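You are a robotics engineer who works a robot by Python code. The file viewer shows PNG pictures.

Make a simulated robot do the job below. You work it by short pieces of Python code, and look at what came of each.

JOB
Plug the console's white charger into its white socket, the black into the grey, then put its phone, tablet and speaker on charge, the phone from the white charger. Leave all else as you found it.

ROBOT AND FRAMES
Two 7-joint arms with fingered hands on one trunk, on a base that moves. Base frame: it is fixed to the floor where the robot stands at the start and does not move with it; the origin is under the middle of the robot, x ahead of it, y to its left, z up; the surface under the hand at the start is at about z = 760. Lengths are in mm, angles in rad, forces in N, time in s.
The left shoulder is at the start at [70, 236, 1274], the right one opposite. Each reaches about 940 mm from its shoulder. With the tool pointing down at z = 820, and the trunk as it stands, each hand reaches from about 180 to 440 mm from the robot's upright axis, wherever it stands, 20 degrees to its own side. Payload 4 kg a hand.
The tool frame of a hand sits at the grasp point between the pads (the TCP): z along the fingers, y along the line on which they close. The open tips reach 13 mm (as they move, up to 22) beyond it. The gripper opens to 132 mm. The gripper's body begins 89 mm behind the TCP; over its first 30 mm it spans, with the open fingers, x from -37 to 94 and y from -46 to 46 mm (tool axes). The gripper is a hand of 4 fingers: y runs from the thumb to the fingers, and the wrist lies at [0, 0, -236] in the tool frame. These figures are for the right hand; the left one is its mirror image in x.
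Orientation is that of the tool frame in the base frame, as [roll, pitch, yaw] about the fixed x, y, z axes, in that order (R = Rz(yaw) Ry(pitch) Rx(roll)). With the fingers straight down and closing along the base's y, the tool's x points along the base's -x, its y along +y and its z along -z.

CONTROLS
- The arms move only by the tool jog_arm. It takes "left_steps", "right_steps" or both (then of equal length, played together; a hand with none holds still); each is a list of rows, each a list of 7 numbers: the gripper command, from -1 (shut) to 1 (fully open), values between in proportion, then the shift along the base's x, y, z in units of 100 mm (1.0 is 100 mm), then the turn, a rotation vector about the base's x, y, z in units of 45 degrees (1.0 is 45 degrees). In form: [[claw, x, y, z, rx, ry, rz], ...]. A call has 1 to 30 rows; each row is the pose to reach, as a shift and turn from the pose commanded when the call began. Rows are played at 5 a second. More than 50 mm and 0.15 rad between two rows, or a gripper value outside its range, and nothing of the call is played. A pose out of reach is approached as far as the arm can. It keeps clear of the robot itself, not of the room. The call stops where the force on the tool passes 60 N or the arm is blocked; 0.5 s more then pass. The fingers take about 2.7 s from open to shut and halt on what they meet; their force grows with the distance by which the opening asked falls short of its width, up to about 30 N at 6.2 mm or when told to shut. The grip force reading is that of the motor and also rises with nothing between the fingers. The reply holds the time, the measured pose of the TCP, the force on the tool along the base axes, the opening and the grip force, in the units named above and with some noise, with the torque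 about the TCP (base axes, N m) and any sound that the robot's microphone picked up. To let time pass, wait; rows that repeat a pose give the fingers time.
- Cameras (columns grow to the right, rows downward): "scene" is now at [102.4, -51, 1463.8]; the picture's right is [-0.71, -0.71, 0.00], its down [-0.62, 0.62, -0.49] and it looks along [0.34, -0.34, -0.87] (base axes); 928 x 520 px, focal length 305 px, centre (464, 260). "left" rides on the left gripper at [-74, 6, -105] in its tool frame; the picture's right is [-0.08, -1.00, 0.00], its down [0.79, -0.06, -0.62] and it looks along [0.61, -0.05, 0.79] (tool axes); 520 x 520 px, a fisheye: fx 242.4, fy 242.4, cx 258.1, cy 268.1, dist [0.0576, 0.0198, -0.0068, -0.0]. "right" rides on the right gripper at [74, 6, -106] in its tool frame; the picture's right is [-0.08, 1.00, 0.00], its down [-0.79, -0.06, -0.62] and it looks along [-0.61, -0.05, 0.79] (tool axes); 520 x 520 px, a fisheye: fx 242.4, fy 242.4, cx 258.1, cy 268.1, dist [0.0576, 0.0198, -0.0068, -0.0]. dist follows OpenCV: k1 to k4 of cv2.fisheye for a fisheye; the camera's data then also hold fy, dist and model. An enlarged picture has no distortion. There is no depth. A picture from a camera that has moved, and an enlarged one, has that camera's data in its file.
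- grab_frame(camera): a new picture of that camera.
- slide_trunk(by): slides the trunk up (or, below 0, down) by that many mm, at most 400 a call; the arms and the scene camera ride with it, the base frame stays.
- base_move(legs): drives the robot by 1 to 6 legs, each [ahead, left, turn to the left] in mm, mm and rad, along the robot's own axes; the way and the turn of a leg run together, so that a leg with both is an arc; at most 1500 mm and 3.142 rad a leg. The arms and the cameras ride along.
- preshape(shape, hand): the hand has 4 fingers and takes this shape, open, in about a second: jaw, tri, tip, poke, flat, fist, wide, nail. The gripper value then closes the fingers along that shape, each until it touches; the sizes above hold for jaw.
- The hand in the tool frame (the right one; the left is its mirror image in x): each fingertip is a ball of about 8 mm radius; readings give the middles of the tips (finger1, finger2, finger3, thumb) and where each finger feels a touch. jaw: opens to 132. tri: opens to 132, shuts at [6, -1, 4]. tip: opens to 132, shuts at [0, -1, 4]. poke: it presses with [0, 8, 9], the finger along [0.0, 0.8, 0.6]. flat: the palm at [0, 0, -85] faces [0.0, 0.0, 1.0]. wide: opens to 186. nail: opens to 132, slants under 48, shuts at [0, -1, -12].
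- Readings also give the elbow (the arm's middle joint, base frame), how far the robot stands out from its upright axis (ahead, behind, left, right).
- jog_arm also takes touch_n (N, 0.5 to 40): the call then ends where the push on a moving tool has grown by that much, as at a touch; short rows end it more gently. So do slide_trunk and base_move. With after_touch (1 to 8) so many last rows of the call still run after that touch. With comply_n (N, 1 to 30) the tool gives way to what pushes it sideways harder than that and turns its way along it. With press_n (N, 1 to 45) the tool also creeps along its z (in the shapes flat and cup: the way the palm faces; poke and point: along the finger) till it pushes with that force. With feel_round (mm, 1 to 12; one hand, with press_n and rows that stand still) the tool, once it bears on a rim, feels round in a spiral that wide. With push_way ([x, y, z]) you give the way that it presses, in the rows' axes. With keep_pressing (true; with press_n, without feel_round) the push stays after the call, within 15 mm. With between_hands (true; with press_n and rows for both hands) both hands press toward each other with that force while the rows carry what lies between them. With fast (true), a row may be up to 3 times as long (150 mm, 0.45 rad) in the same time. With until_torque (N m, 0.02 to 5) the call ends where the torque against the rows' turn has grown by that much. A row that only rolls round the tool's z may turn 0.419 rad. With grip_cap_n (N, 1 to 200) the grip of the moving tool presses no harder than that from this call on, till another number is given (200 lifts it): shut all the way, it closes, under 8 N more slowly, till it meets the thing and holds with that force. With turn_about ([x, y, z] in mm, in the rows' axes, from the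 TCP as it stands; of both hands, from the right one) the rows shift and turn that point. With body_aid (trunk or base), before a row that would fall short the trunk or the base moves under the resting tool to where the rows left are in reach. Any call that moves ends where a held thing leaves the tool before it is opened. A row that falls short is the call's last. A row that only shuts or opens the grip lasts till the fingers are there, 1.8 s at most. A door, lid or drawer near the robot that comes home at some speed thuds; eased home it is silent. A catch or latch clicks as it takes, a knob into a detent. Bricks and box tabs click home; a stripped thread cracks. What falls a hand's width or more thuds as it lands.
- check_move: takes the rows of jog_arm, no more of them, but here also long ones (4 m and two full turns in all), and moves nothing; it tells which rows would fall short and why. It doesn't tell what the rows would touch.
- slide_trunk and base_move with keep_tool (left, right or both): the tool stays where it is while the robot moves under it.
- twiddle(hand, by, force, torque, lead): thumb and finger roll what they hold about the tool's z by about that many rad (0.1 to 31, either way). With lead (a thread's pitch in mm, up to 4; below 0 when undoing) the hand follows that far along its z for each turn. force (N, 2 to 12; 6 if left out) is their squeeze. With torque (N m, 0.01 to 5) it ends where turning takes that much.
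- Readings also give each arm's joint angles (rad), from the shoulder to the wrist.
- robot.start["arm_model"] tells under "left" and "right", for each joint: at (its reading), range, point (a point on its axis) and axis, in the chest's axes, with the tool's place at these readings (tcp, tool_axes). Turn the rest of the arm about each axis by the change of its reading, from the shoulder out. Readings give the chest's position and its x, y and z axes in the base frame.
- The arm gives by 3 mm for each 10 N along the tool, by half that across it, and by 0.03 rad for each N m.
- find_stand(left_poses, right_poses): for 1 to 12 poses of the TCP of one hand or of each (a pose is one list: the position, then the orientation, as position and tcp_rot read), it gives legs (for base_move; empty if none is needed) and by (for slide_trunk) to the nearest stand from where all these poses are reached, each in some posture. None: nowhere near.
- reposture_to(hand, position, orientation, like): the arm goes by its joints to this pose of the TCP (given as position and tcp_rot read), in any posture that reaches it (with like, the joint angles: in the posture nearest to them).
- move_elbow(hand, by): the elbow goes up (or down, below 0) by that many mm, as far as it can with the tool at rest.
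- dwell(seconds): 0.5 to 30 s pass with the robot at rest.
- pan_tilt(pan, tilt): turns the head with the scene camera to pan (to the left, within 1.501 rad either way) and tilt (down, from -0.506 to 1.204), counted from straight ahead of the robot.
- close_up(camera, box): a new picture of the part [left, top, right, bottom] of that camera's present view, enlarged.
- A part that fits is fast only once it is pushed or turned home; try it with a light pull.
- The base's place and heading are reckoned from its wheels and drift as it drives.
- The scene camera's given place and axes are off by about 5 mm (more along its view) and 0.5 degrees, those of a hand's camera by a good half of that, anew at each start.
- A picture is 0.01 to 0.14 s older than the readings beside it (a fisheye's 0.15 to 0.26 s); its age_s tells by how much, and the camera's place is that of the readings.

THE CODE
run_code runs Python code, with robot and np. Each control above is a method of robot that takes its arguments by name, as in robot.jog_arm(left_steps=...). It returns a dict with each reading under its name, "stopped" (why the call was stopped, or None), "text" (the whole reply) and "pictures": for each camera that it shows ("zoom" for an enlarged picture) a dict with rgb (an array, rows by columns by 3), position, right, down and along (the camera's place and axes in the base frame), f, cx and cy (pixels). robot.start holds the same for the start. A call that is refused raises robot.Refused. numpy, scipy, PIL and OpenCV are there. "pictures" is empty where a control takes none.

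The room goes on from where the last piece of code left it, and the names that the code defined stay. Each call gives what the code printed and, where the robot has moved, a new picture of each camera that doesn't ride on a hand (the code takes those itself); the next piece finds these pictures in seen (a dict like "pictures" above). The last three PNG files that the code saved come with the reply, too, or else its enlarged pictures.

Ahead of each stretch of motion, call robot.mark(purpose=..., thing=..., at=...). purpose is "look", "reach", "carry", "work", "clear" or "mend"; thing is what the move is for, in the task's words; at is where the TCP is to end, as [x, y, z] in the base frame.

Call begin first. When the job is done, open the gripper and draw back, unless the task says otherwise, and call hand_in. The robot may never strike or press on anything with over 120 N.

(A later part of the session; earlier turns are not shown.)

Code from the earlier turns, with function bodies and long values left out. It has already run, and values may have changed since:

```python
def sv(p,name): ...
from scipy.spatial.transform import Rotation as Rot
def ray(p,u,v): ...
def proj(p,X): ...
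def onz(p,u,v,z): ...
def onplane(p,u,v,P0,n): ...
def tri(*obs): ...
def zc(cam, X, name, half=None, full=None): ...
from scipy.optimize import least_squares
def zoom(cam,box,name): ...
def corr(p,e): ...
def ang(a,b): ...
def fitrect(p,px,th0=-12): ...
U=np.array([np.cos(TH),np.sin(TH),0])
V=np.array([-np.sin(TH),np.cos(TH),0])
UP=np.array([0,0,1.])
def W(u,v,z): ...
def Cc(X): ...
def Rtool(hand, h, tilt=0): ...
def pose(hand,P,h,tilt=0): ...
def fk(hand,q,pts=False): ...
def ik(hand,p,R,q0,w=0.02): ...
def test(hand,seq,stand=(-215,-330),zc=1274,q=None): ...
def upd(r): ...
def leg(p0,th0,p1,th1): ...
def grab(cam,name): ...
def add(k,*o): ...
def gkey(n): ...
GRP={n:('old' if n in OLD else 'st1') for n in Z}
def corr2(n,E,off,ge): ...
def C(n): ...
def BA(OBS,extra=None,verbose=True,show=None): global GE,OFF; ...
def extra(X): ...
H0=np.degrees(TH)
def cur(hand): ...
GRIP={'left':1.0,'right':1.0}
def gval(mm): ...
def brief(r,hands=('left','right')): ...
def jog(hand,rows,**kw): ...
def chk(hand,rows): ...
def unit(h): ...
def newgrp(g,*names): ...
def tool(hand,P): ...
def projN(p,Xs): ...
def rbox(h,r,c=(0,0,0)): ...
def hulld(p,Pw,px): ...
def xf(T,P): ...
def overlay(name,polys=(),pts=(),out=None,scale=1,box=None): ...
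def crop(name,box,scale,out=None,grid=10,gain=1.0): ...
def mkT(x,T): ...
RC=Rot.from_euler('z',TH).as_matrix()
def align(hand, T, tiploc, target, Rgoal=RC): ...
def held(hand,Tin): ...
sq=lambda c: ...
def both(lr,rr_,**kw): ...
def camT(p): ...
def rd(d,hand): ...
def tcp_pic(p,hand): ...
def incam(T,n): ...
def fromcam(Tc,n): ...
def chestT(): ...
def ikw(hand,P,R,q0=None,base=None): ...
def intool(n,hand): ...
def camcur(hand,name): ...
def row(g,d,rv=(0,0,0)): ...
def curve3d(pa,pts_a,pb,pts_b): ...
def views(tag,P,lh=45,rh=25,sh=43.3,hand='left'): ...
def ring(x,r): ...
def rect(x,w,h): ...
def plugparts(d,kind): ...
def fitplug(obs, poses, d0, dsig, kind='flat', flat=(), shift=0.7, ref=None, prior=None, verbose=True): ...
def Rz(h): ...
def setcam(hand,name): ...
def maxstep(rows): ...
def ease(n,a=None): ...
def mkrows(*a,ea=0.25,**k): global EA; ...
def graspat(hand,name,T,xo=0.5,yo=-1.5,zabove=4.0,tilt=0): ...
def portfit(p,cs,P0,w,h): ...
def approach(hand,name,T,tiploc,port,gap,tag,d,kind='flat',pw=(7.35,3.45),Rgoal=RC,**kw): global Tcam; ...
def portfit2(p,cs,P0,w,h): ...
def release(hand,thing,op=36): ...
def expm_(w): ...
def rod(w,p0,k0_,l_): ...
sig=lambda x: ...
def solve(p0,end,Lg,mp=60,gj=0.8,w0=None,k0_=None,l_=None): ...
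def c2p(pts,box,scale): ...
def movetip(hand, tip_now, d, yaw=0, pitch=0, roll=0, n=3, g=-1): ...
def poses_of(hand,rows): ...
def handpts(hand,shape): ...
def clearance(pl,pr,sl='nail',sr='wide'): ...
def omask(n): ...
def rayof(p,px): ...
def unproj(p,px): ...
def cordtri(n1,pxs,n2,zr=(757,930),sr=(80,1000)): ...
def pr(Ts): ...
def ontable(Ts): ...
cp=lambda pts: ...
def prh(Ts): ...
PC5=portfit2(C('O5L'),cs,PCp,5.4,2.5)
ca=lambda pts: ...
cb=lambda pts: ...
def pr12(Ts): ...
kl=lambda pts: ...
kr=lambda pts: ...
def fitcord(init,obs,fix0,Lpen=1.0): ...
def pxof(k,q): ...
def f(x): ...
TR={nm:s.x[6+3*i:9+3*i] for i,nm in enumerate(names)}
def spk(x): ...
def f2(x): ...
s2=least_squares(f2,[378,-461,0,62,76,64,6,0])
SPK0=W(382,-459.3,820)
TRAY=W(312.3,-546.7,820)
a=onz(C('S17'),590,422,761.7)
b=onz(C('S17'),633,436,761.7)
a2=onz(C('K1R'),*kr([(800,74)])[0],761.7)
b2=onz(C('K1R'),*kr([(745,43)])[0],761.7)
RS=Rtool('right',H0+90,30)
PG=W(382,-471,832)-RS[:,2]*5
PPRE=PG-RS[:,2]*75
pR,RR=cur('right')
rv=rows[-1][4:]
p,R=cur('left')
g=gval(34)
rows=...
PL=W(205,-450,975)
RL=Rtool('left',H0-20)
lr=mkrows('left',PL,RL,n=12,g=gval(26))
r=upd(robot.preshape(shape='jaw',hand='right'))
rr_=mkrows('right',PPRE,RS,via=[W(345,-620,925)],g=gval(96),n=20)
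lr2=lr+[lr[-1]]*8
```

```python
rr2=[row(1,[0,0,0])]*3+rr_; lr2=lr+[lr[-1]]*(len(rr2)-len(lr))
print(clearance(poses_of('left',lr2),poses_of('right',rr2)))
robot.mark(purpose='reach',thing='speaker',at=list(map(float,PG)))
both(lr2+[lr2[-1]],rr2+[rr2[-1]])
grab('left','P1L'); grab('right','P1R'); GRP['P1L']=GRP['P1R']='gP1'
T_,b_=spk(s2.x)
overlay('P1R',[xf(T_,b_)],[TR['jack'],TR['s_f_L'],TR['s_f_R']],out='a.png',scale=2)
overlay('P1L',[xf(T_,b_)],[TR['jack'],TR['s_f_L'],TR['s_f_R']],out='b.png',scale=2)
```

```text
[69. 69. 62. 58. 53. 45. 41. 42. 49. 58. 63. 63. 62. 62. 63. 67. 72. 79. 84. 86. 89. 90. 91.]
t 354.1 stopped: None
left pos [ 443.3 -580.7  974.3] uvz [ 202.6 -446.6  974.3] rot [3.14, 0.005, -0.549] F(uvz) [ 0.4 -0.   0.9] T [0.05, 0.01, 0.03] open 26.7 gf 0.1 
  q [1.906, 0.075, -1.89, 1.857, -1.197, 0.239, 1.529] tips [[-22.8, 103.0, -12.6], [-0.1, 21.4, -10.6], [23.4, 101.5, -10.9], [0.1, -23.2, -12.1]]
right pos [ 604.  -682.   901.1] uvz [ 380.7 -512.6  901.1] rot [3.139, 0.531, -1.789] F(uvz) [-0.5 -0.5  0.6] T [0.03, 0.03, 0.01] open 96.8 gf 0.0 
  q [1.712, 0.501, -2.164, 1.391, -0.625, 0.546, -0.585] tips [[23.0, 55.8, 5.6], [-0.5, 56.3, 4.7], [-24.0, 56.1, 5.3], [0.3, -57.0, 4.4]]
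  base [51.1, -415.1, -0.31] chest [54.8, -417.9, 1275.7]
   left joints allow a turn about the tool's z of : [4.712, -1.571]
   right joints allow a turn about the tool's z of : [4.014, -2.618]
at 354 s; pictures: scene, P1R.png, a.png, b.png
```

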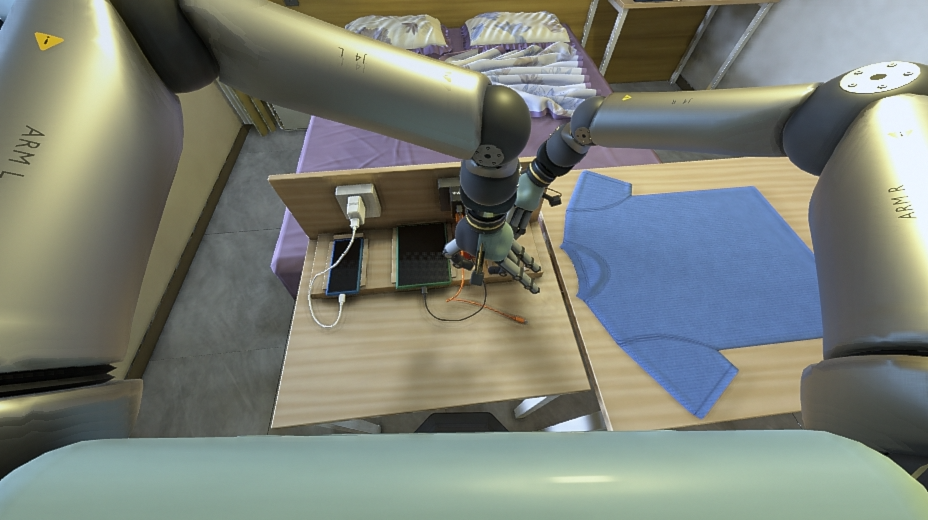

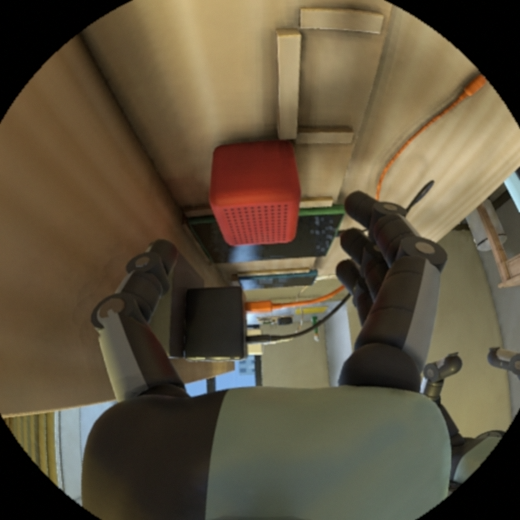

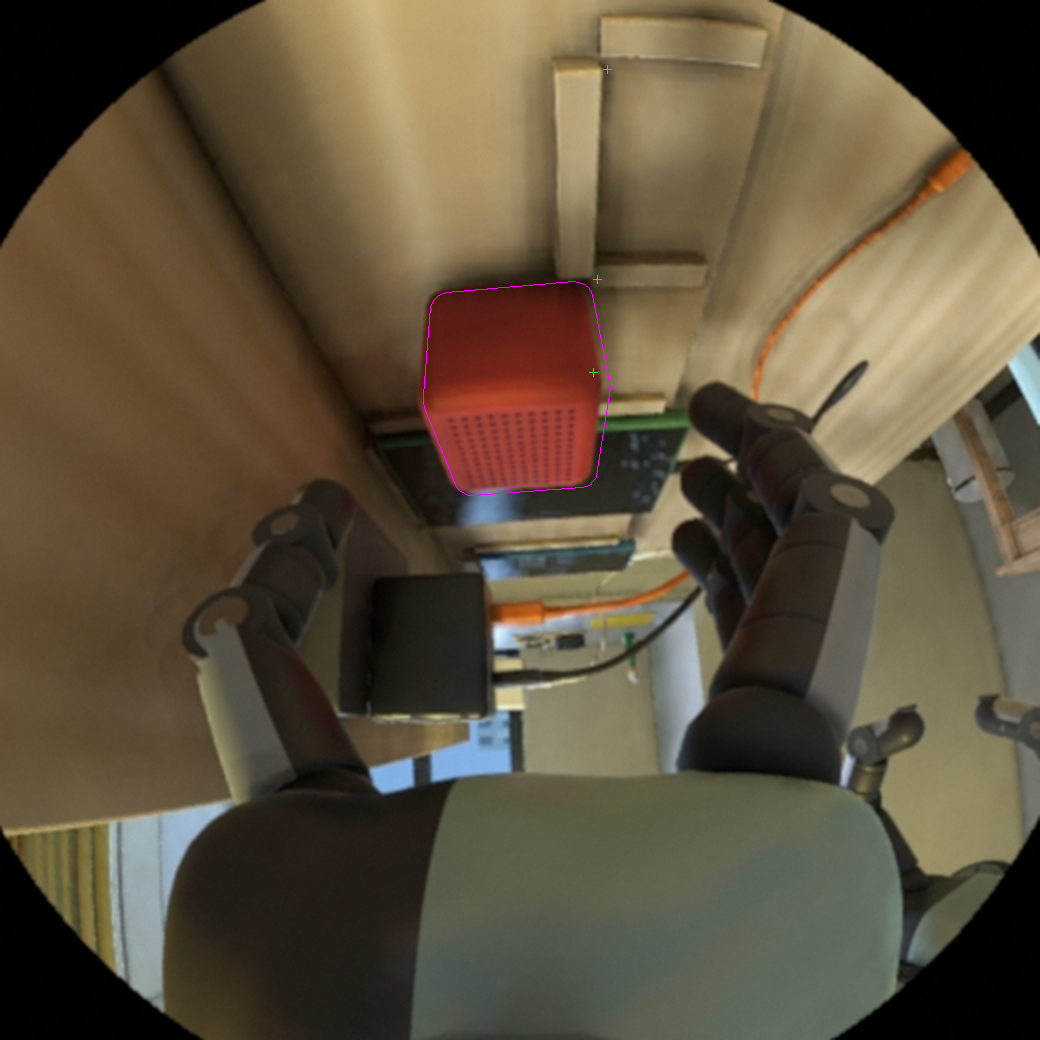

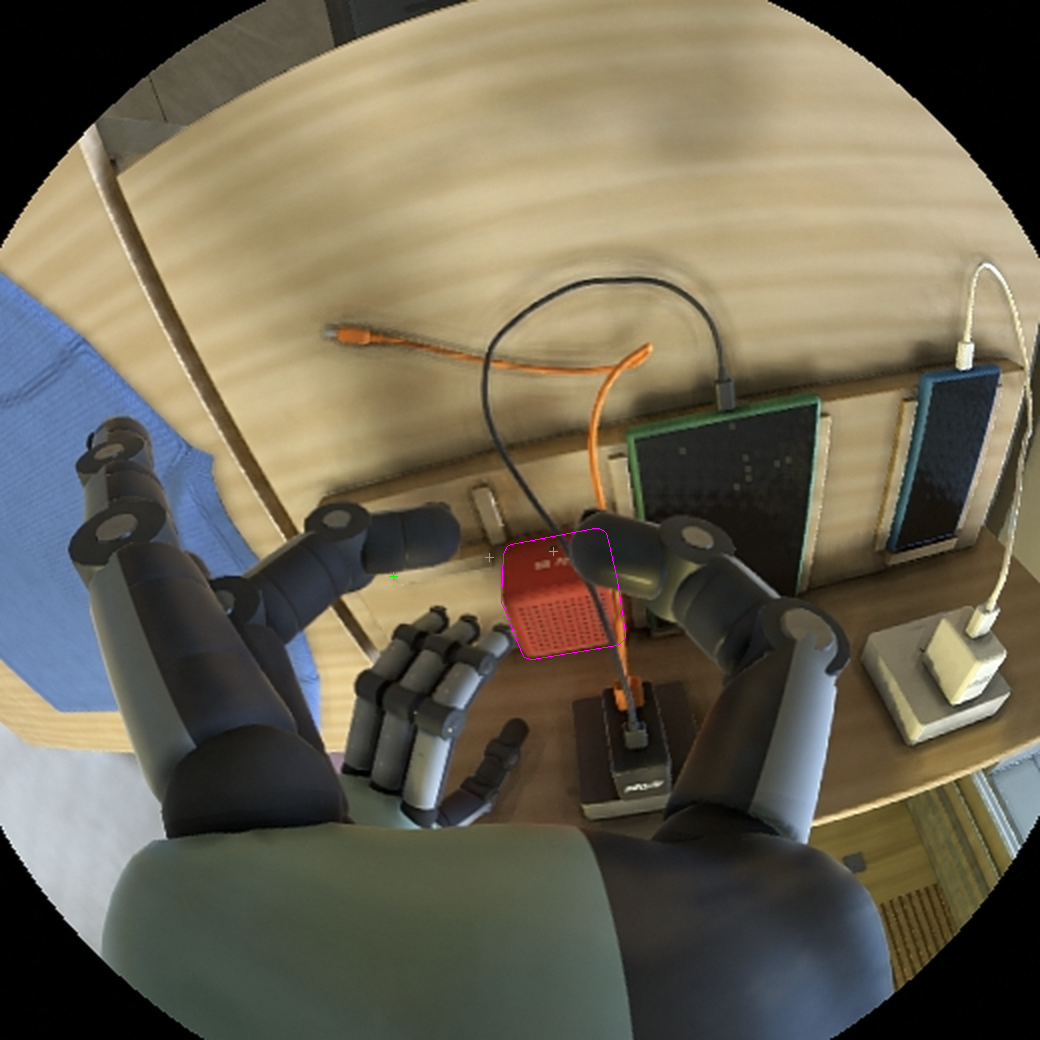

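```python
setcam('right','P1R'); p,R=cur('right'); print(Cc(p))
PG2=PG+U*2
robot.mark(purpose='reach',thing='speaker',at=list(map(float,PG2)))
rows=mkrows('right',PG2,RS,g=gval(88),n=8)
jog('right',rows+[rows[-1]],touch_n=6)
grab('left','P2L'); grab('right','P2R'); GRP['P2L']=GRP['P2R']='gP2'
crop('P2R',(0,0,520,520),2,'a.png',grid=20,gain=1.4)
zc('left',SPK0,'P2Lz',half=60); GRP['P2Lz']='gP2'; crop('P2Lz',(0,0,520,520),2,'b.png',grid=20,gain=1.4)
```

```text
[ 380.9 -512.   901.5]
t 357.6 stopped: None
right pos [ 615.  -643.8  837.9] uvz [ 383.6 -473.   837.9] rot [-3.14, 0.525, -1.777] F(uvz) [-0.4 -0.7 -0.2] T [0.01, 0.0, 0.03] open 89.5 gf 0.0 
  q [1.573, 0.387, -2.159, 1.274, -0.569, 0.489, -0.595] tips [[22.9, 53.3, 5.0], [-0.2, 53.2, 5.3], [-23.0, 52.0, 4.9], [0.5, -53.3, 3.3]]
  base [51.1, -415.1, -0.31] chest [55.0, -417.6, 1275.7]
   right joints allow a turn about the tool's z of : [4.189, -2.618]
P2Lz 4.07 times; it has an f, cx and cy of its own (520, 520, 3)
at 358 s; pictures: scene, a.png, P2Lz.png, b.png
```

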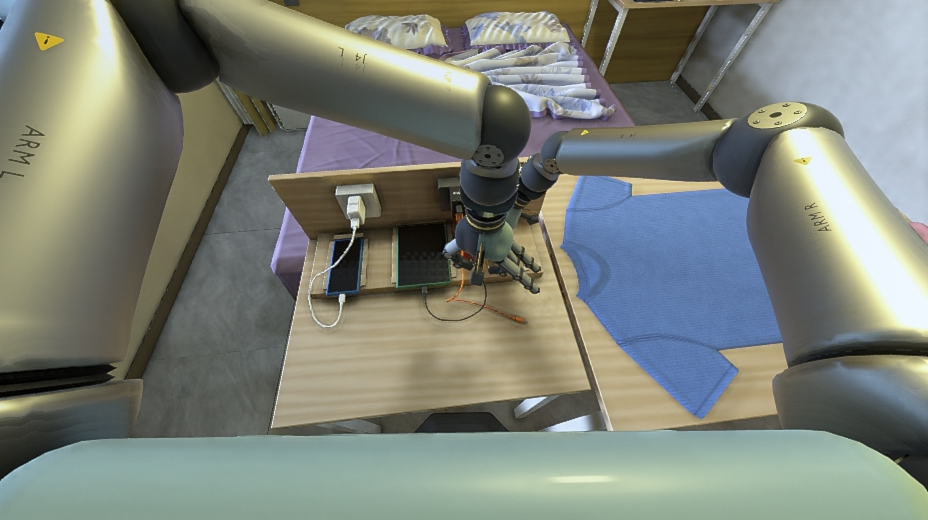

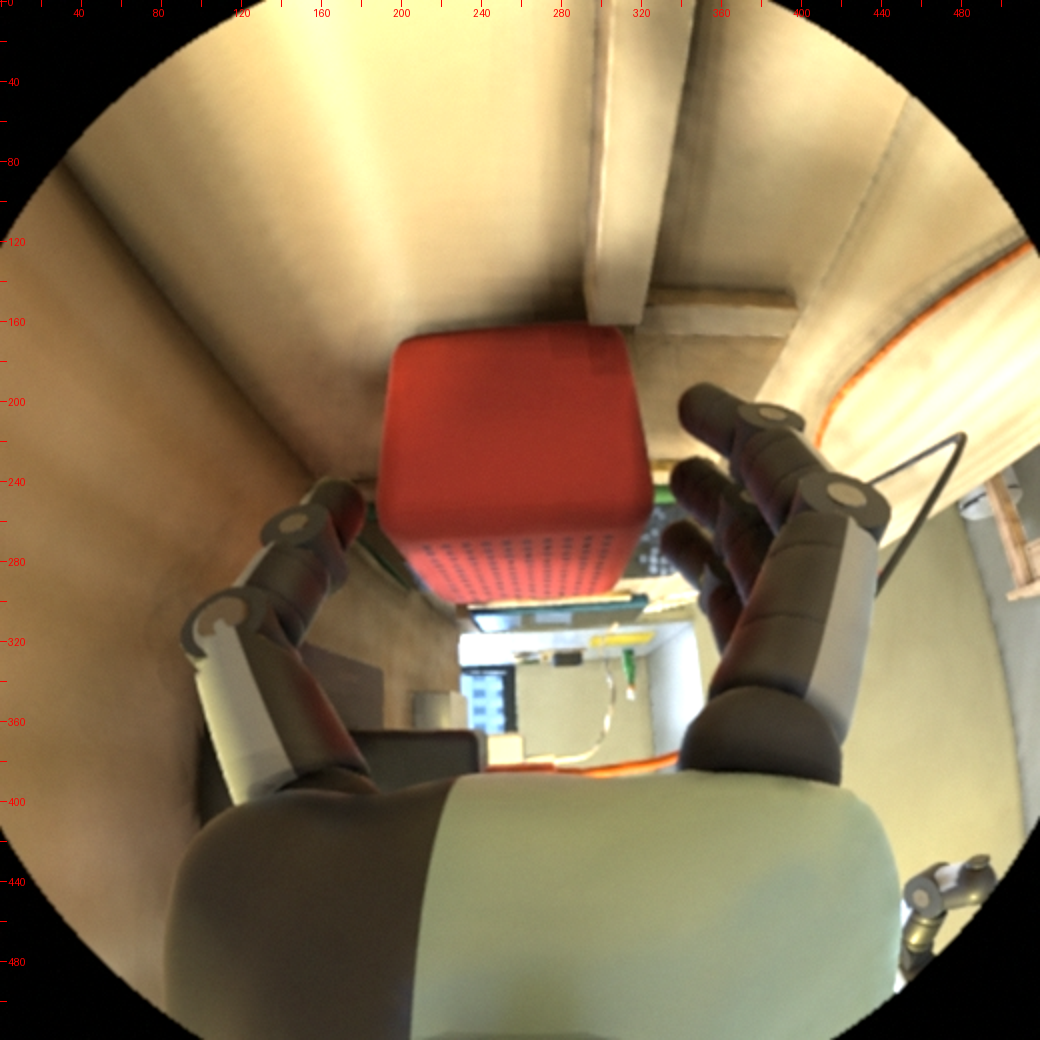

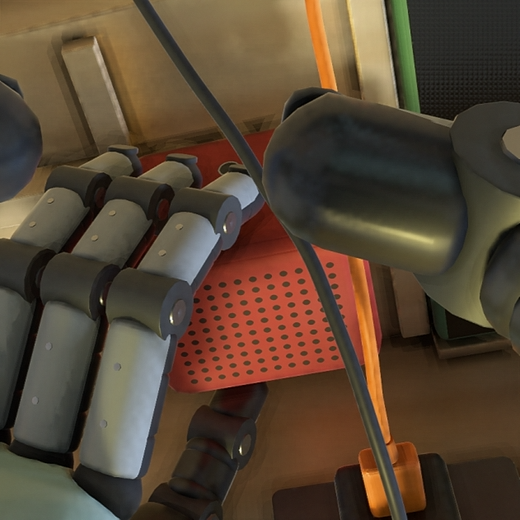

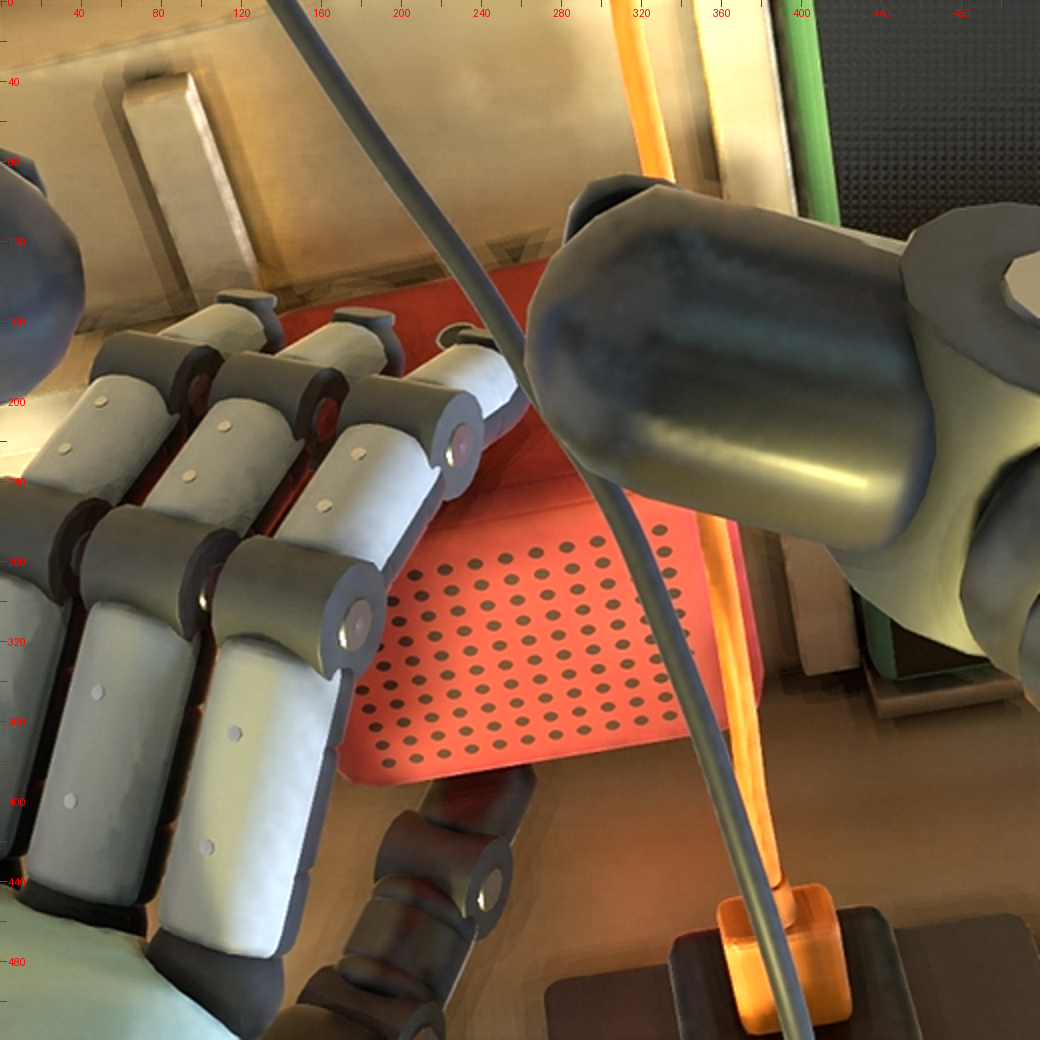

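```python
robot.mark(purpose='reach',thing='speaker',at=list(map(float,PG2)))
jog('right',[row(gval(76),[0,0,0]),row(gval(55),[0,0,0]),row(gval(55),[0,0,0])],grip_cap_n=20)
grab('right','P3R'); GRP['P3R']='gP3'; PGR=cur('right')
robot.mark(purpose='carry',thing='speaker, to its tray',at=list(map(float,PG2+TRAY-SPK0)))
g=GRIP['right']
jog('right',[row(g,UP*3),row(g,UP*9),row(g,UP*17-V*1),row(g,UP*24-V*3),row(g,UP*25-V*4)])
grab('right','P4R'); GRP['P4R']='gP4'; crop('P4R',(0,0,520,520),2,'a.png',grid=20,gain=1.3)
```

```text
t 359.6 stopped: None
right pos [ 615.  -644.   837.9] uvz [ 383.6 -473.2  837.9] rot [-3.14, 0.525, -1.777] F(uvz) [-1.6  0.3  0.3] T [-0.03, -0.01, 0.01] open 64.2 gf 20.1 
  q [1.573, 0.387, -2.159, 1.274, -0.569, 0.489, -0.595] tips [[22.8, 40.3, 5.3], [0.4, 39.3, 5.4], [-22.7, 40.3, 4.8], [0.6, -41.8, 3.1]]
  base [51.1, -415.1, -0.31] chest [55.0, -417.7, 1275.7]
   left_mean force : [-0.12, -0.06, 0.06]
   right_mean force : [-0.36, 0.18, 0.15]
   right_touch : [[22.7, 35.1, 4.6], [-0.3, 35.3, 5.0], [-22.9, 35.4, 5.0], [-0.5, -34.7, 3.0]]
   right joints allow a turn about the tool's z of : [4.189, -2.618]
t 360.9 stopped: None
right pos [ 614.7 -648.6  861.2] uvz [ 384.3 -477.7  861.2] rot [-3.14, 0.522, -1.777] F(uvz) [ 0.3 -0.5 -3.5] T [-0.02, 0.01, -0.02] open 64.2 gf 19.5 
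  q [1.62, 0.412, -2.145, 1.319, -0.6, 0.494, -0.581] tips [[22.8, 40.3, 5.3], [0.4, 39.3, 5.4], [-22.7, 40.3, 4.8], [0.6, -41.8, 3.1]]
  base [51.1, -415.1, -0.31] chest [55.4, -417.3, 1273.9]
   right_touch : [[23.2, 34.3, 4.8], [0.1, 34.9, 5.0], [-23.4, 35.2, 6.0], [0.1, -34.3, 2.5]]
   right joints allow a turn about the tool's z of : [4.189, -2.618]
at 361 s; pictures: scene, P3R.png, P4R.png, a.png
```

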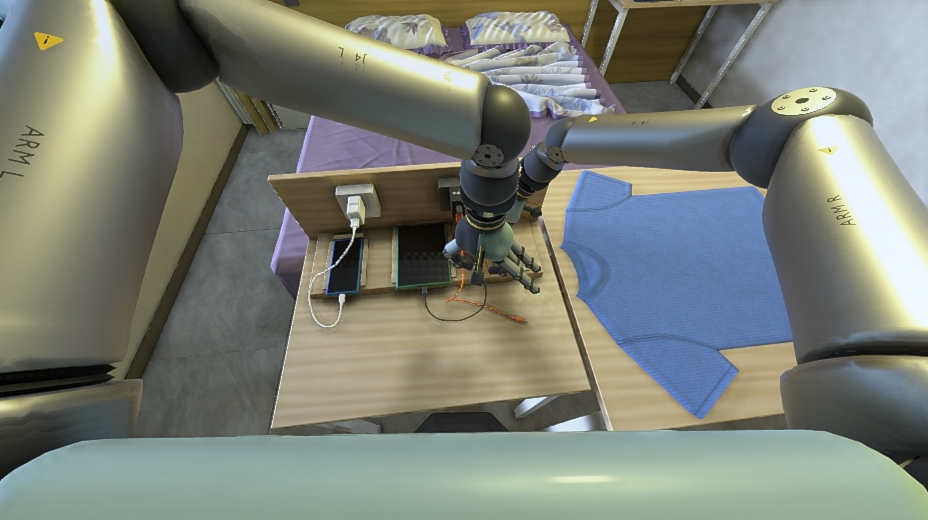

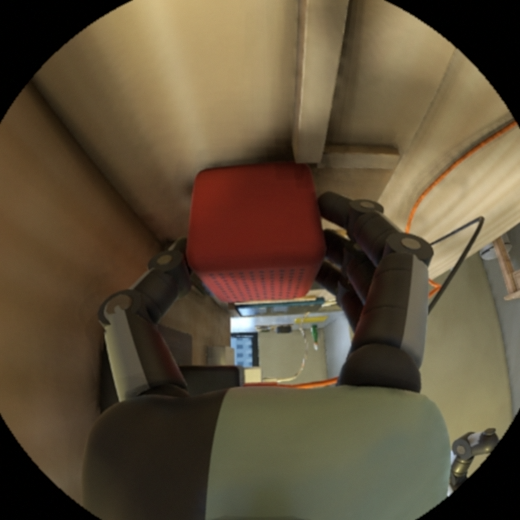

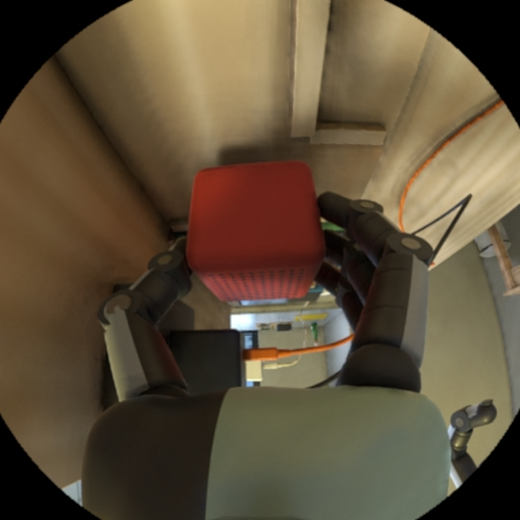

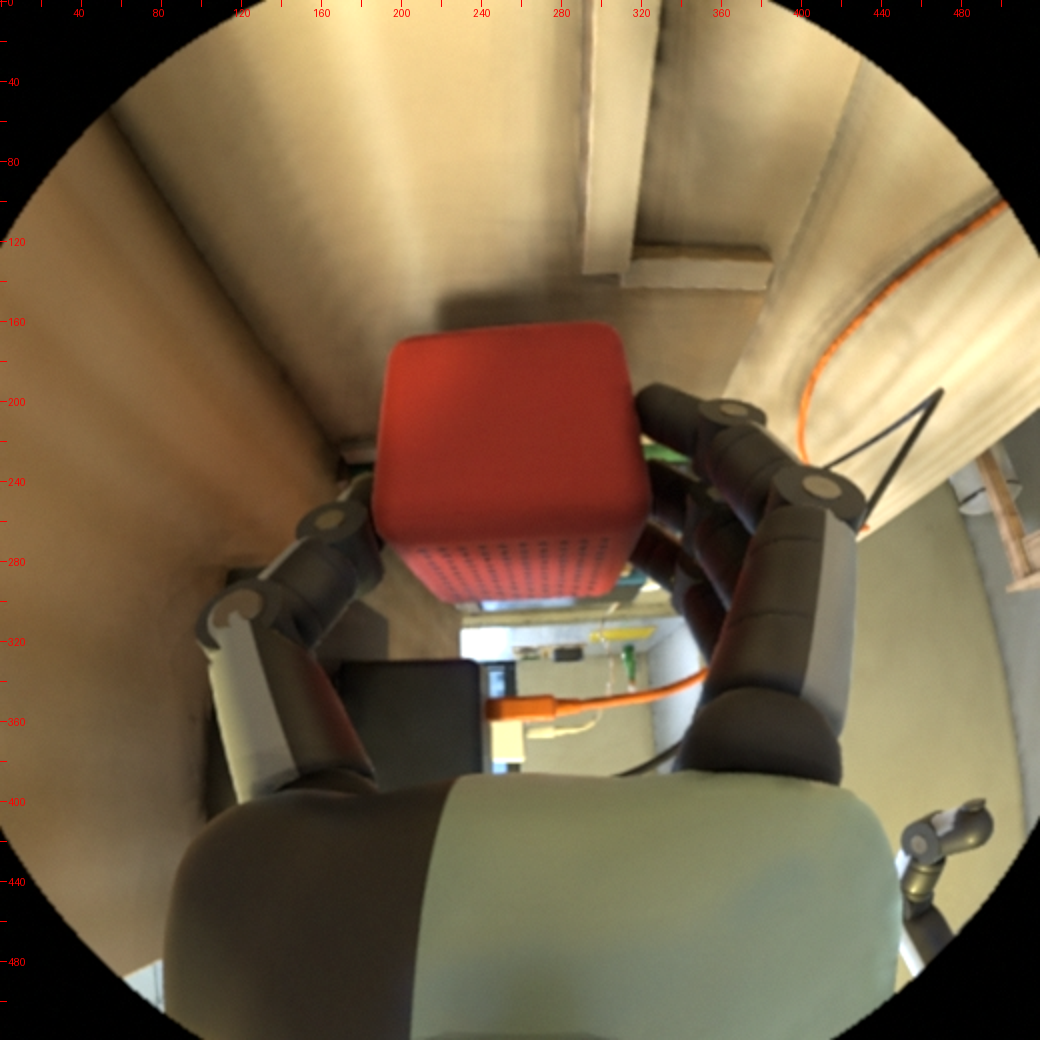

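```python
p,R=cur('right')
dT=TRAY-SPK0-U*3+UP*13-(UP*25-V*4)   # from the commanded pose
rows=mkrows('right',p+dT,None,via=[p-V*40-U*8+UP*2,p-V*72-U*40+UP*2,p-V*82-U*70-UP*1],n=12)
print(maxstep(rows), clearance([cur('left')]*len(rows),poses_of('right',rows)))
jog('right',rows+[rows[-1]]*2)
grab('right','P5R'); GRP['P5R']='gP5'; crop('P5R',(100,0,420,320),3,'a.png',grid=10,gain=1.3)
zc('left',TRAY-U*20,'P5Lz',half=70); GRP['P5Lz']='gP5'; crop('P5Lz',(0,0,520,520),2,'b.png',grid=20,gain=1.3)
```

```text
(np.float64(16.594794118610277), 0.0) [108. 110. 114. 117. 109. 100.  91.  82.  72.  69.  74.  76.]
t 363.8 stopped: None
right pos [ 528.2 -715.4  852.2] uvz [ 313.4 -560.9  852.2] rot [-3.13, 0.524, -1.763] F(uvz) [-2.2  0.4  3.4] T [-0.03, -0.16, 0.0] open 63.8 gf 20.0 
  q [1.656, 0.698, -2.187, 1.593, -0.606, 0.403, -0.7] tips [[22.8, 40.3, 5.3], [0.4, 39.3, 5.4], [-23.7, 41.2, 5.1], [-0.3, -41.2, 2.9]]
  base [51.0, -415.1, -0.31] chest [52.6, -415.8, 1272.0]
   left_mean force : [0.05, 0.1, -0.37]
   right_mean force : [-1.43, 0.58, 3.78]
   right_touch : [[22.3, 35.4, 5.1], [0.2, 35.6, 5.2], [-22.8, 35.1, 5.2], [-0.3, -36.0, 3.5]]
   right joints allow a turn about the tool's z of : [4.014, -2.443]
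P5Lz 3.36 times; it has an f, cx and cy of its own (520, 520, 3)
at 364 s; pictures: scene, a.png, P5Lz.png, b.png
```

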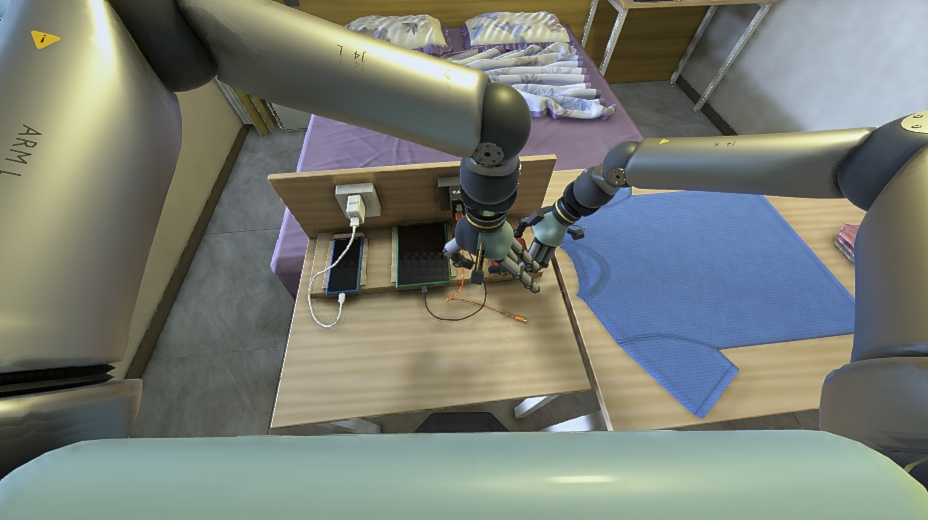

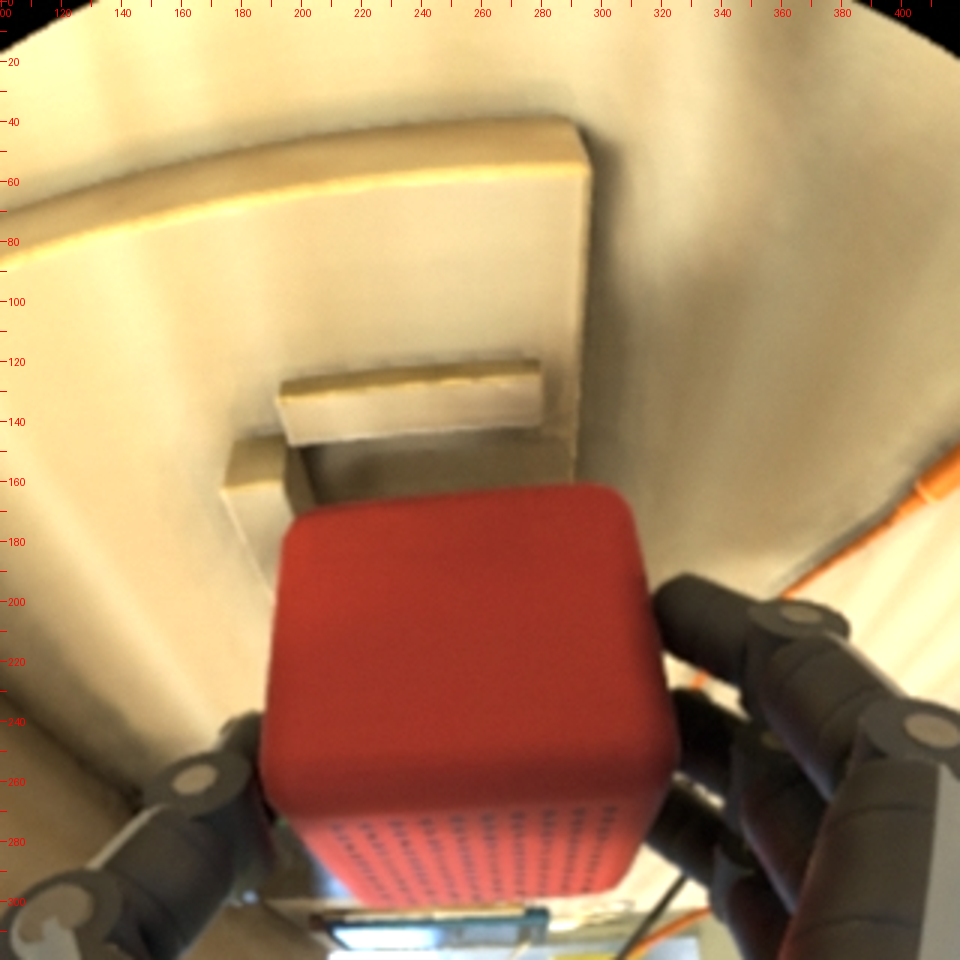

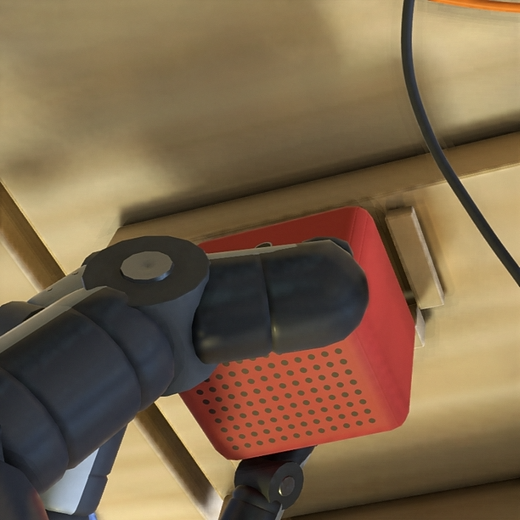

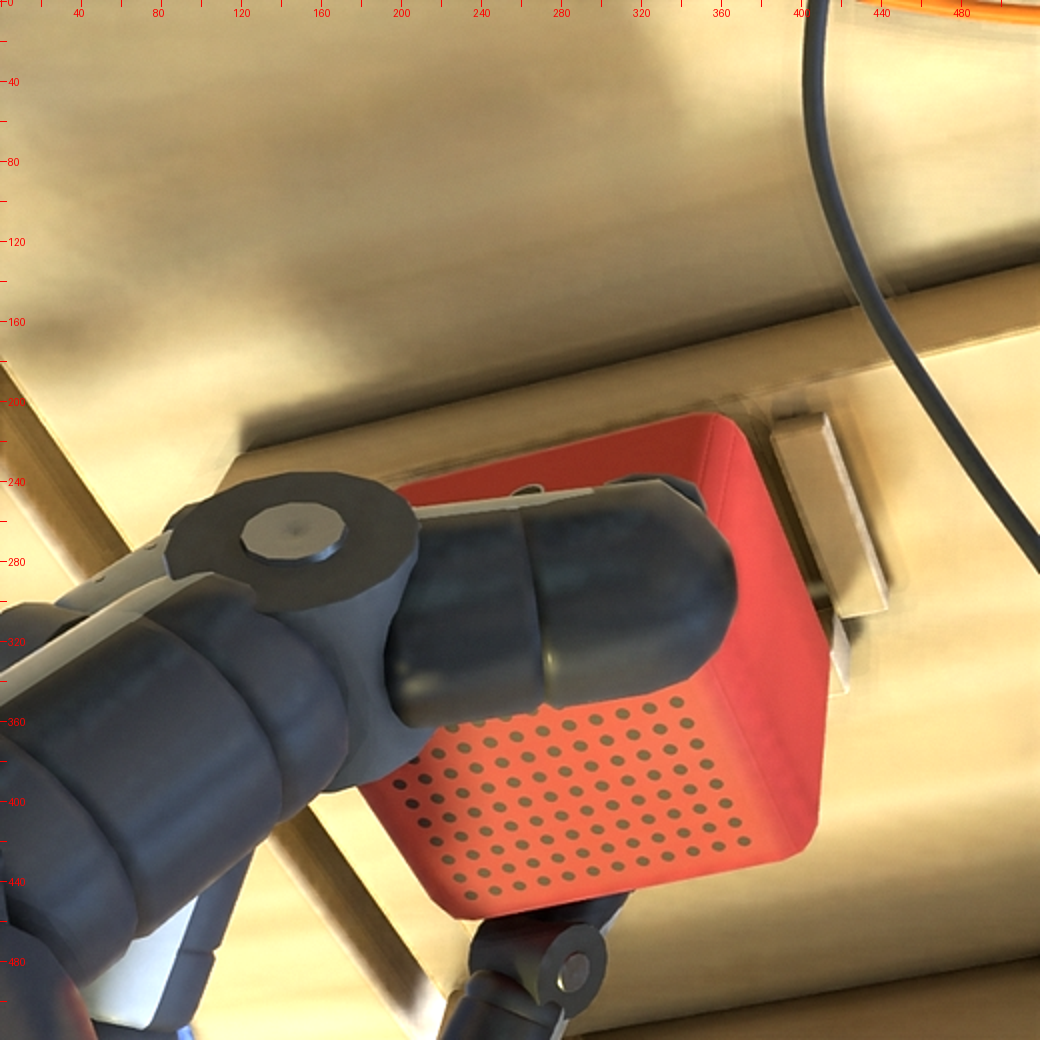

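```python
c5=lambda pts:c2p(pts,(100,0),3)
pic=C('P5R')
tr_px={'s_f_R':(283,483),'s_b_R':(223,490),'rR_b_in':(290,446),'rR_f_in':(541,425),'rR_f_out':(541,373),'rR_b_out':(280,398)}
TRm={'s_f_R':W(347.3,-586.4,803),'s_b_R':W(359.8,-586.4,803),'rR_b_in':W(345.7,-588,794),'rR_f_in':W(296.7,-588,794),'rR_f_out':W(296.7,-599.2,794),'rR_b_out':W(345.7,-599.2,794)}
s=least_squares(lambda x:np.concatenate([proj(pic,TRm[k]+x)-c5([q])[0] for k,q in tr_px.items()]+[x/3]),np.zeros(3)); print('tray shift',RC.T@s.x,np.round(s.fun,1)); shT=s.x
silR=c5([(320,506),(450,493),(590,485),(622,497),(636,530),(662,660),(679,760),(655,815),(620,885),(500,899),(365,905),(320,865),(268,790),(262,760),(272,660),(283,545),(292,520)])
box=rbox([35,40,32.5],7.5)
def f(x):
    T=(W(*x[:3]),RC@Rot.from_euler('xyz',x[3:],degrees=True).as_matrix()); return np.r_[hulld(pic,xf(T,box),silR),x[3:]/3]
s=least_squares(f,[313,-547,833,0,0,0]); print(s.x,np.round(s.fun,1)); print('rel. to tray',s.x[:3]-RC.T@shT)
```

```text
tray shift [ 2.5  0.3 -2.6] [-0.4 -0.4 -0.6  0.   1.  -0.6  0.2 -0.6  0.5  1.1 -0.6  0.6  0.8 -0.1 -0.9]
[ 316.5 -542.1  831.7    1.    -1.2   -0.6] [-0.2  0.9  0.1 -0.6 -0.  -0.6  0.1  0.5  0.8 -0.4 -0.7  1.3 -0.4 -0.4 -0.2  0.2 -0.   0.3 -0.4 -0.2]
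rel. to tray [ 314.  -542.4  834.2]
at 364 s; pictures: none, as the robot has not moved
```

```python
picL=C('P5Lz')
lp={'rL_f_in':((776,437),(296.7,-505.3,794)),'rL_f_out':((825,425),(296.7,-494.2,794)),'rL_b_in':((841,617),(345.7,-505.3,794)),'rL_b_out':((887,608),(345.7,-494.2,794)),'s_b_L':((849,690),(359.8,-507.3,803))}
dots={(22.5,27.5):(744,841),(22.5,-27.5):(471,895),(-12.5,27.5):(677,702)}
silL=cp([(430,478),(560,444),(700,412),(730,418),(748,445),(790,550),(829,650),(824,740),(816,835),(795,856),(640,888),(470,919),(445,910),(400,848)])
def f(x,det=False):
    T=(W(*x[:3]),RC@Rot.from_euler('xyz',x[3:6],degrees=True).as_matrix()); sR=x[6:9]; sL=x[9:12]
    r=[np.concatenate([proj(pic,TRm[k]+sR)-c5([q])[0] for k,q in tr_px.items()]),hulld(pic,xf(T,box)+sR,silR)*0.7,
       np.concatenate([proj(picL,W(*P_)+sL)-cp([q])[0] for q,P_ in lp.values()])*0.7,hulld(picL,xf(T,box)+sL,silL)*0.5,
       np.concatenate([proj(picL,xf(T,[a,b,32.5])+sL)-cp([q])[0] for (a,b),q in list(dots.items())[:2]])*0.7,x[3:6]/3,x[6:]/3]
    return r if det else np.concatenate(r)
s=least_squares(f,[313,-547,833,0,0,0]+[0]*6); print(s.x); print([np.round(a,1) for a in f(s.x,True)])
```

```text
[ 313.2 -545.2  836.9   -0.3   -0.8    0.2    3.3    1.4   -4.5    0.6    0.3   -4.2]
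[array([ 0.1, -0.5,  0.2, -0.1,  1.4, -0.5, -0.7, -0.4, -0.6,  1.6, -0.1,  1. ]), array([-0.1,  0.5, -0.2, -1.1, -0.7, -0.7, -0.4, -0.4,  0. , -0.3, -0.2,  0.8, -1.2, -0.7, -0.6, -0.4, -0.3]), array([-0.9,  0.4, -0.2,  0.5, -0.3, -0.1,  0.2, -0.4, -0.4,  0.1]), array([-0.5,  0.3,  0.1, -0.5, -0.7, -0.4, -0.2, -0.5, -0.4, -0.8, -0.5, -0.7, -1.1, -0.9]), array([ 0.2, -0.7,  0.3, -1.2]), array([-0.1, -0.3,  0.1]), array([ 1.1,  0.5, -1.5,  0.2,  0.1, -1.4])]
at 364 s; pictures: none, as the robot has not moved
```

```python
g=GRIP['right']
jog('right',[row(g,-U*2.5-V*0.6+UP*0.5),row(g,-U*5-V*1.2),row(g,-U*5-V*1.2-UP*3)])
jog('right',[row(g,-UP*d) for d in (3,6,8,10,11.5,13,14.5)],touch_n=3.5)
grab('right','P6R'); crop('P6R',(100,0,420,320),3,'a.png',grid=10,gain=1.3)
zc('left',TRAY-U*20,'P6Lz',half=70); crop('P6Lz',(0,0,520,520),2,'b.png',grid=20,gain=1.3)
```

```text
t 364.9 stopped: None
right pos [ 521.4 -716.4  847.7] uvz [ 307.  -563.3  847.7] rot [-3.137, 0.519, -1.768] F(uvz) [ 0.2  0.6 -2.8] T [-0.02, 0.02, 0.04] open 64.0 gf 20.1 
  q [1.651, 0.71, -2.19, 1.611, -0.607, 0.389, -0.702] tips [[22.8, 40.3, 5.3], [0.4, 39.3, 5.4], [-23.7, 41.2, 5.1], [-0.1, -41.7, 3.1]]
  base [51.1, -415.1, -0.31] chest [54.8, -417.4, 1272.2]
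   right_touch : [[22.8, 35.0, 4.7], [0.7, 35.0, 5.1], [-22.8, 34.8, 4.9], [0.2, -34.8, 2.8]]
   right joints allow a turn about the tool's z of : [4.014, -2.443]
t 366.1 stopped: stopped in row 4 (right hand): the force on the tool changed by as much as was asked; the commanded pose now lies on the row's line, as far along as the tool got
right pos [ 521.4 -715.9  843.8] uvz [ 306.9 -562.8  843.8] rot [-3.137, 0.52, -1.769] F(uvz) [-0.   0.1 -2.5] T [-0.07, 0.05, -0.01] open 63.9 gf 19.7 
  q [1.642, 0.707, -2.19, 1.602, -0.606, 0.389, -0.705] tips [[22.8, 40.3, 5.3], [0.4, 39.3, 5.4], [-23.7, 41.2, 5.1], [-0.1, -41.7, 3.1]]
  base [51.1, -415.1, -0.31] chest [54.6, -417.5, 1272.2]
   right_touch : [[22.6, 34.8, 5.7], [-0.3, 35.4, 5.0], [-23.3, 35.2, 5.4], [-0.2, -35.1, 2.4]]
   right joints allow a turn about the tool's z of : [4.014, -2.443]
   stopped in row 4 (right hand) : the force on the tool changed by as much as was asked; the commanded pose now lies on the row's line, as far along as the tool got
P6Lz 3.36 times; it has an f, cx and cy of its own (520, 520, 3)
at 366 s; pictures: scene, a.png, P6Lz.png, b.png
```

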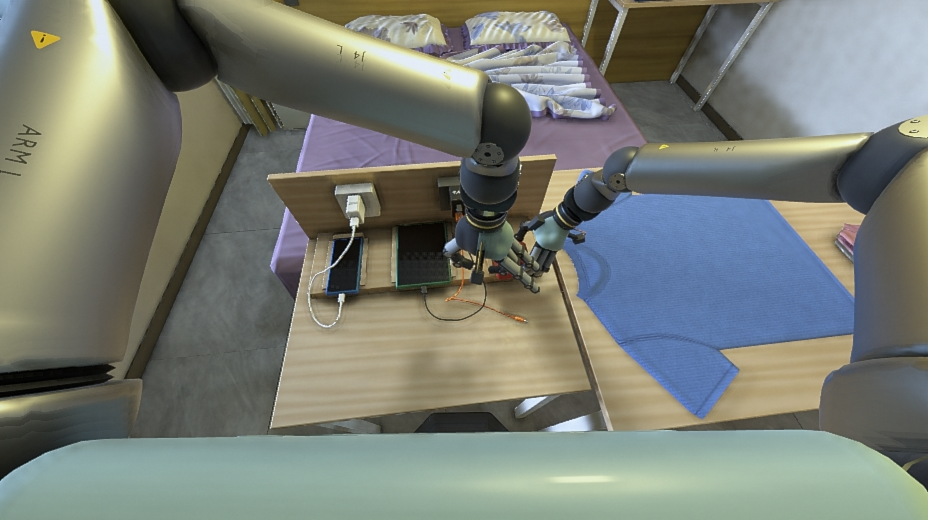

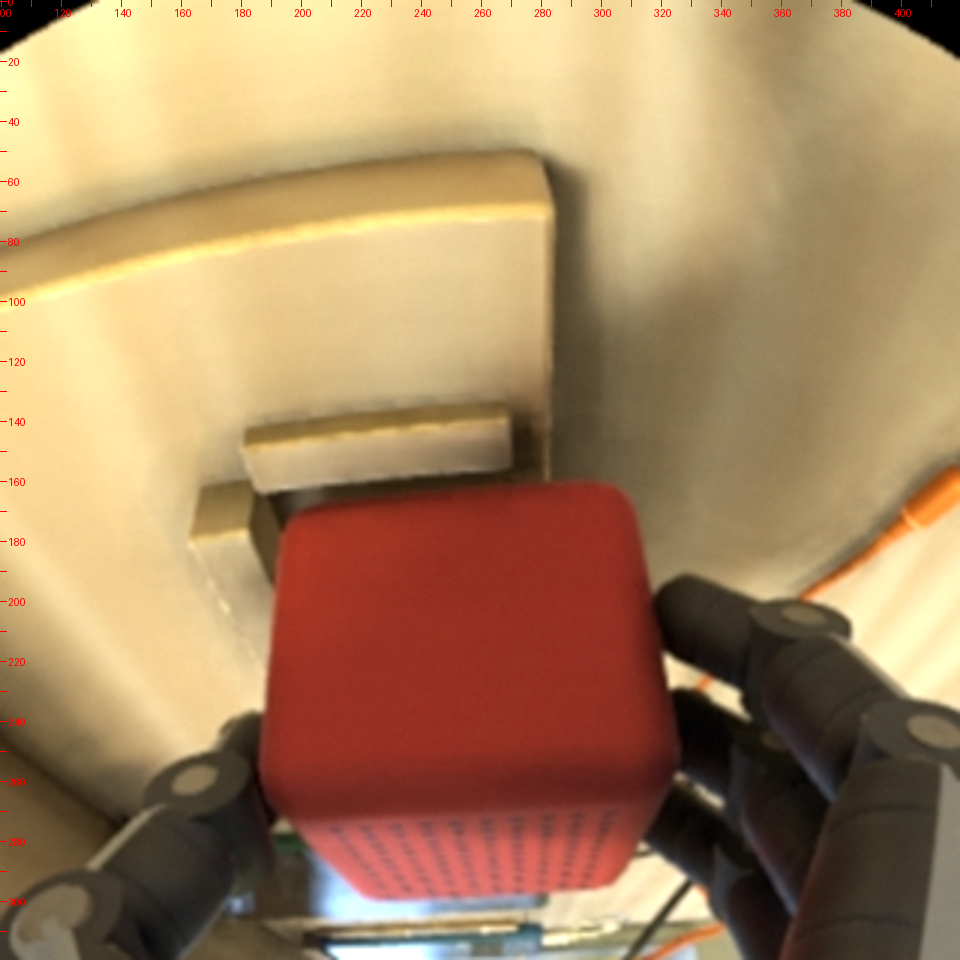

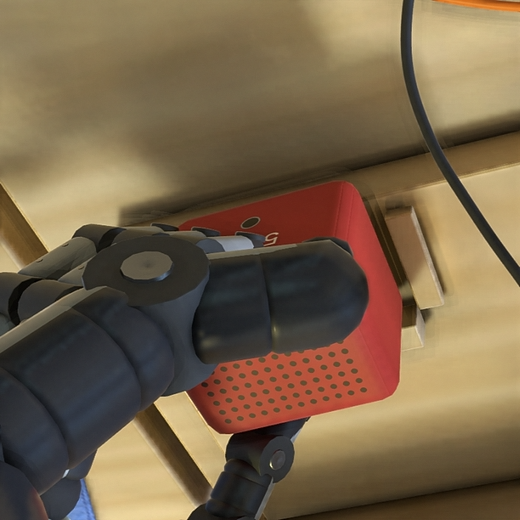

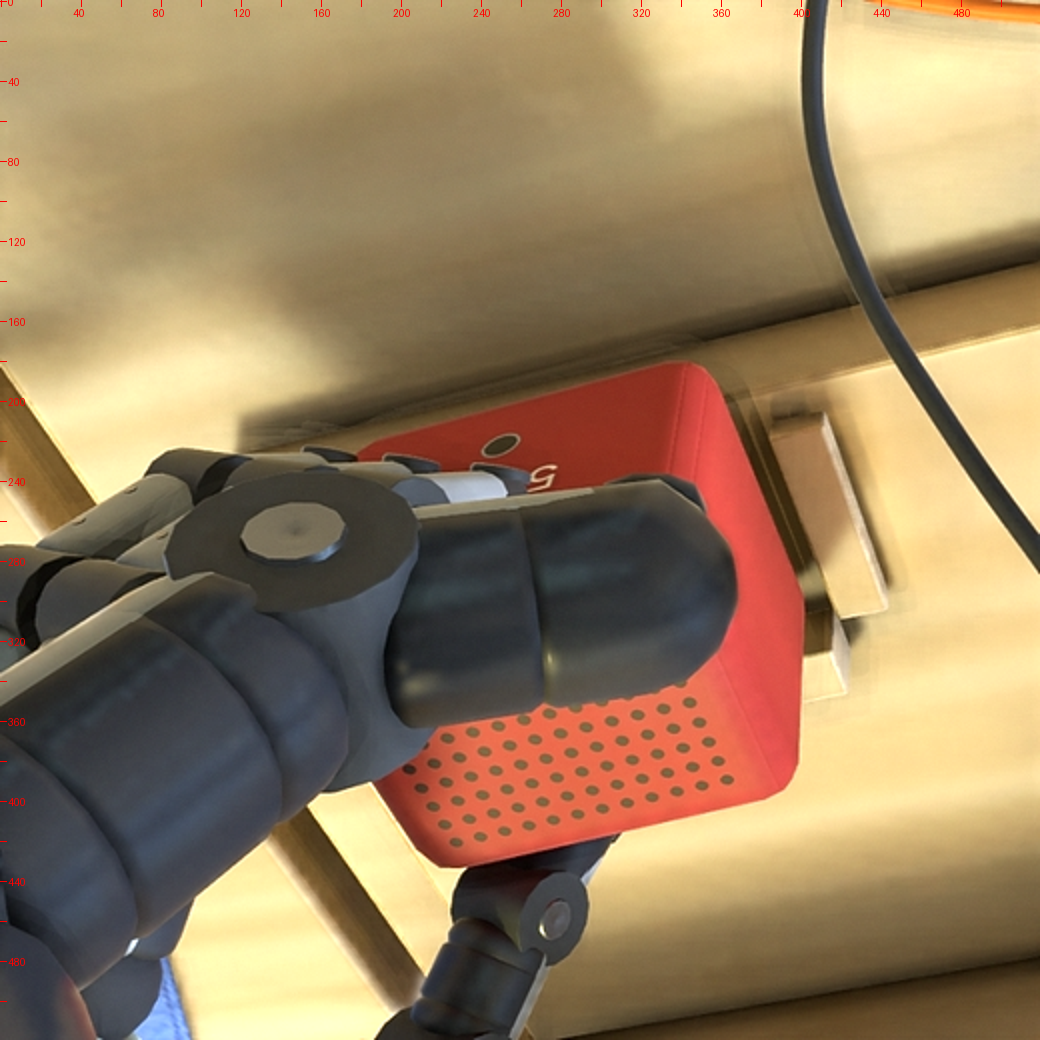

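```python
jog('right',[row(g,V*1.5+U*1)]+[row(g,V*1.5+U*1.5-UP*d) for d in (2,4,5.5,7,8.5)],touch_n=5)
grab('right','P6R'); crop('P6R',(100,0,420,320),3,'a.png',grid=10,gain=1.3)
```

```text
t 367.5 stopped: stopped in row 4 (right hand): the force on the tool changed by as much as was asked; the commanded pose now lies on the row's line, as far along as the tool got
right pos [ 523.3 -714.8  843.4] uvz [ 308.5 -561.4  843.4] rot [-3.137, 0.52, -1.769] F(uvz) [ 0.1 -0.2 -2.2] T [-0.12, 0.05, 0.0] open 63.9 gf 20.2 
  q [1.639, 0.7, -2.185, 1.597, -0.607, 0.389, -0.703] tips [[22.8, 40.3, 5.3], [0.4, 39.3, 5.4], [-22.6, 39.1, 5.4], [-0.1, -41.7, 3.1]]
  base [51.1, -415.1, -0.31] chest [54.5, -417.4, 1272.2]
   right_touch : [[22.6, 34.9, 4.8], [-0.2, 34.2, 4.1], [-23.0, 35.0, 5.4], [-0.1, -35.2, 3.2]]
   right joints allow a turn about the tool's z of : [4.014, -2.443]
   stopped in row 4 (right hand) : the force on the tool changed by as much as was asked; the commanded pose now lies on the row's line, as far along as the tool got
at 368 s; pictures: scene, P6R.png, a.png
```

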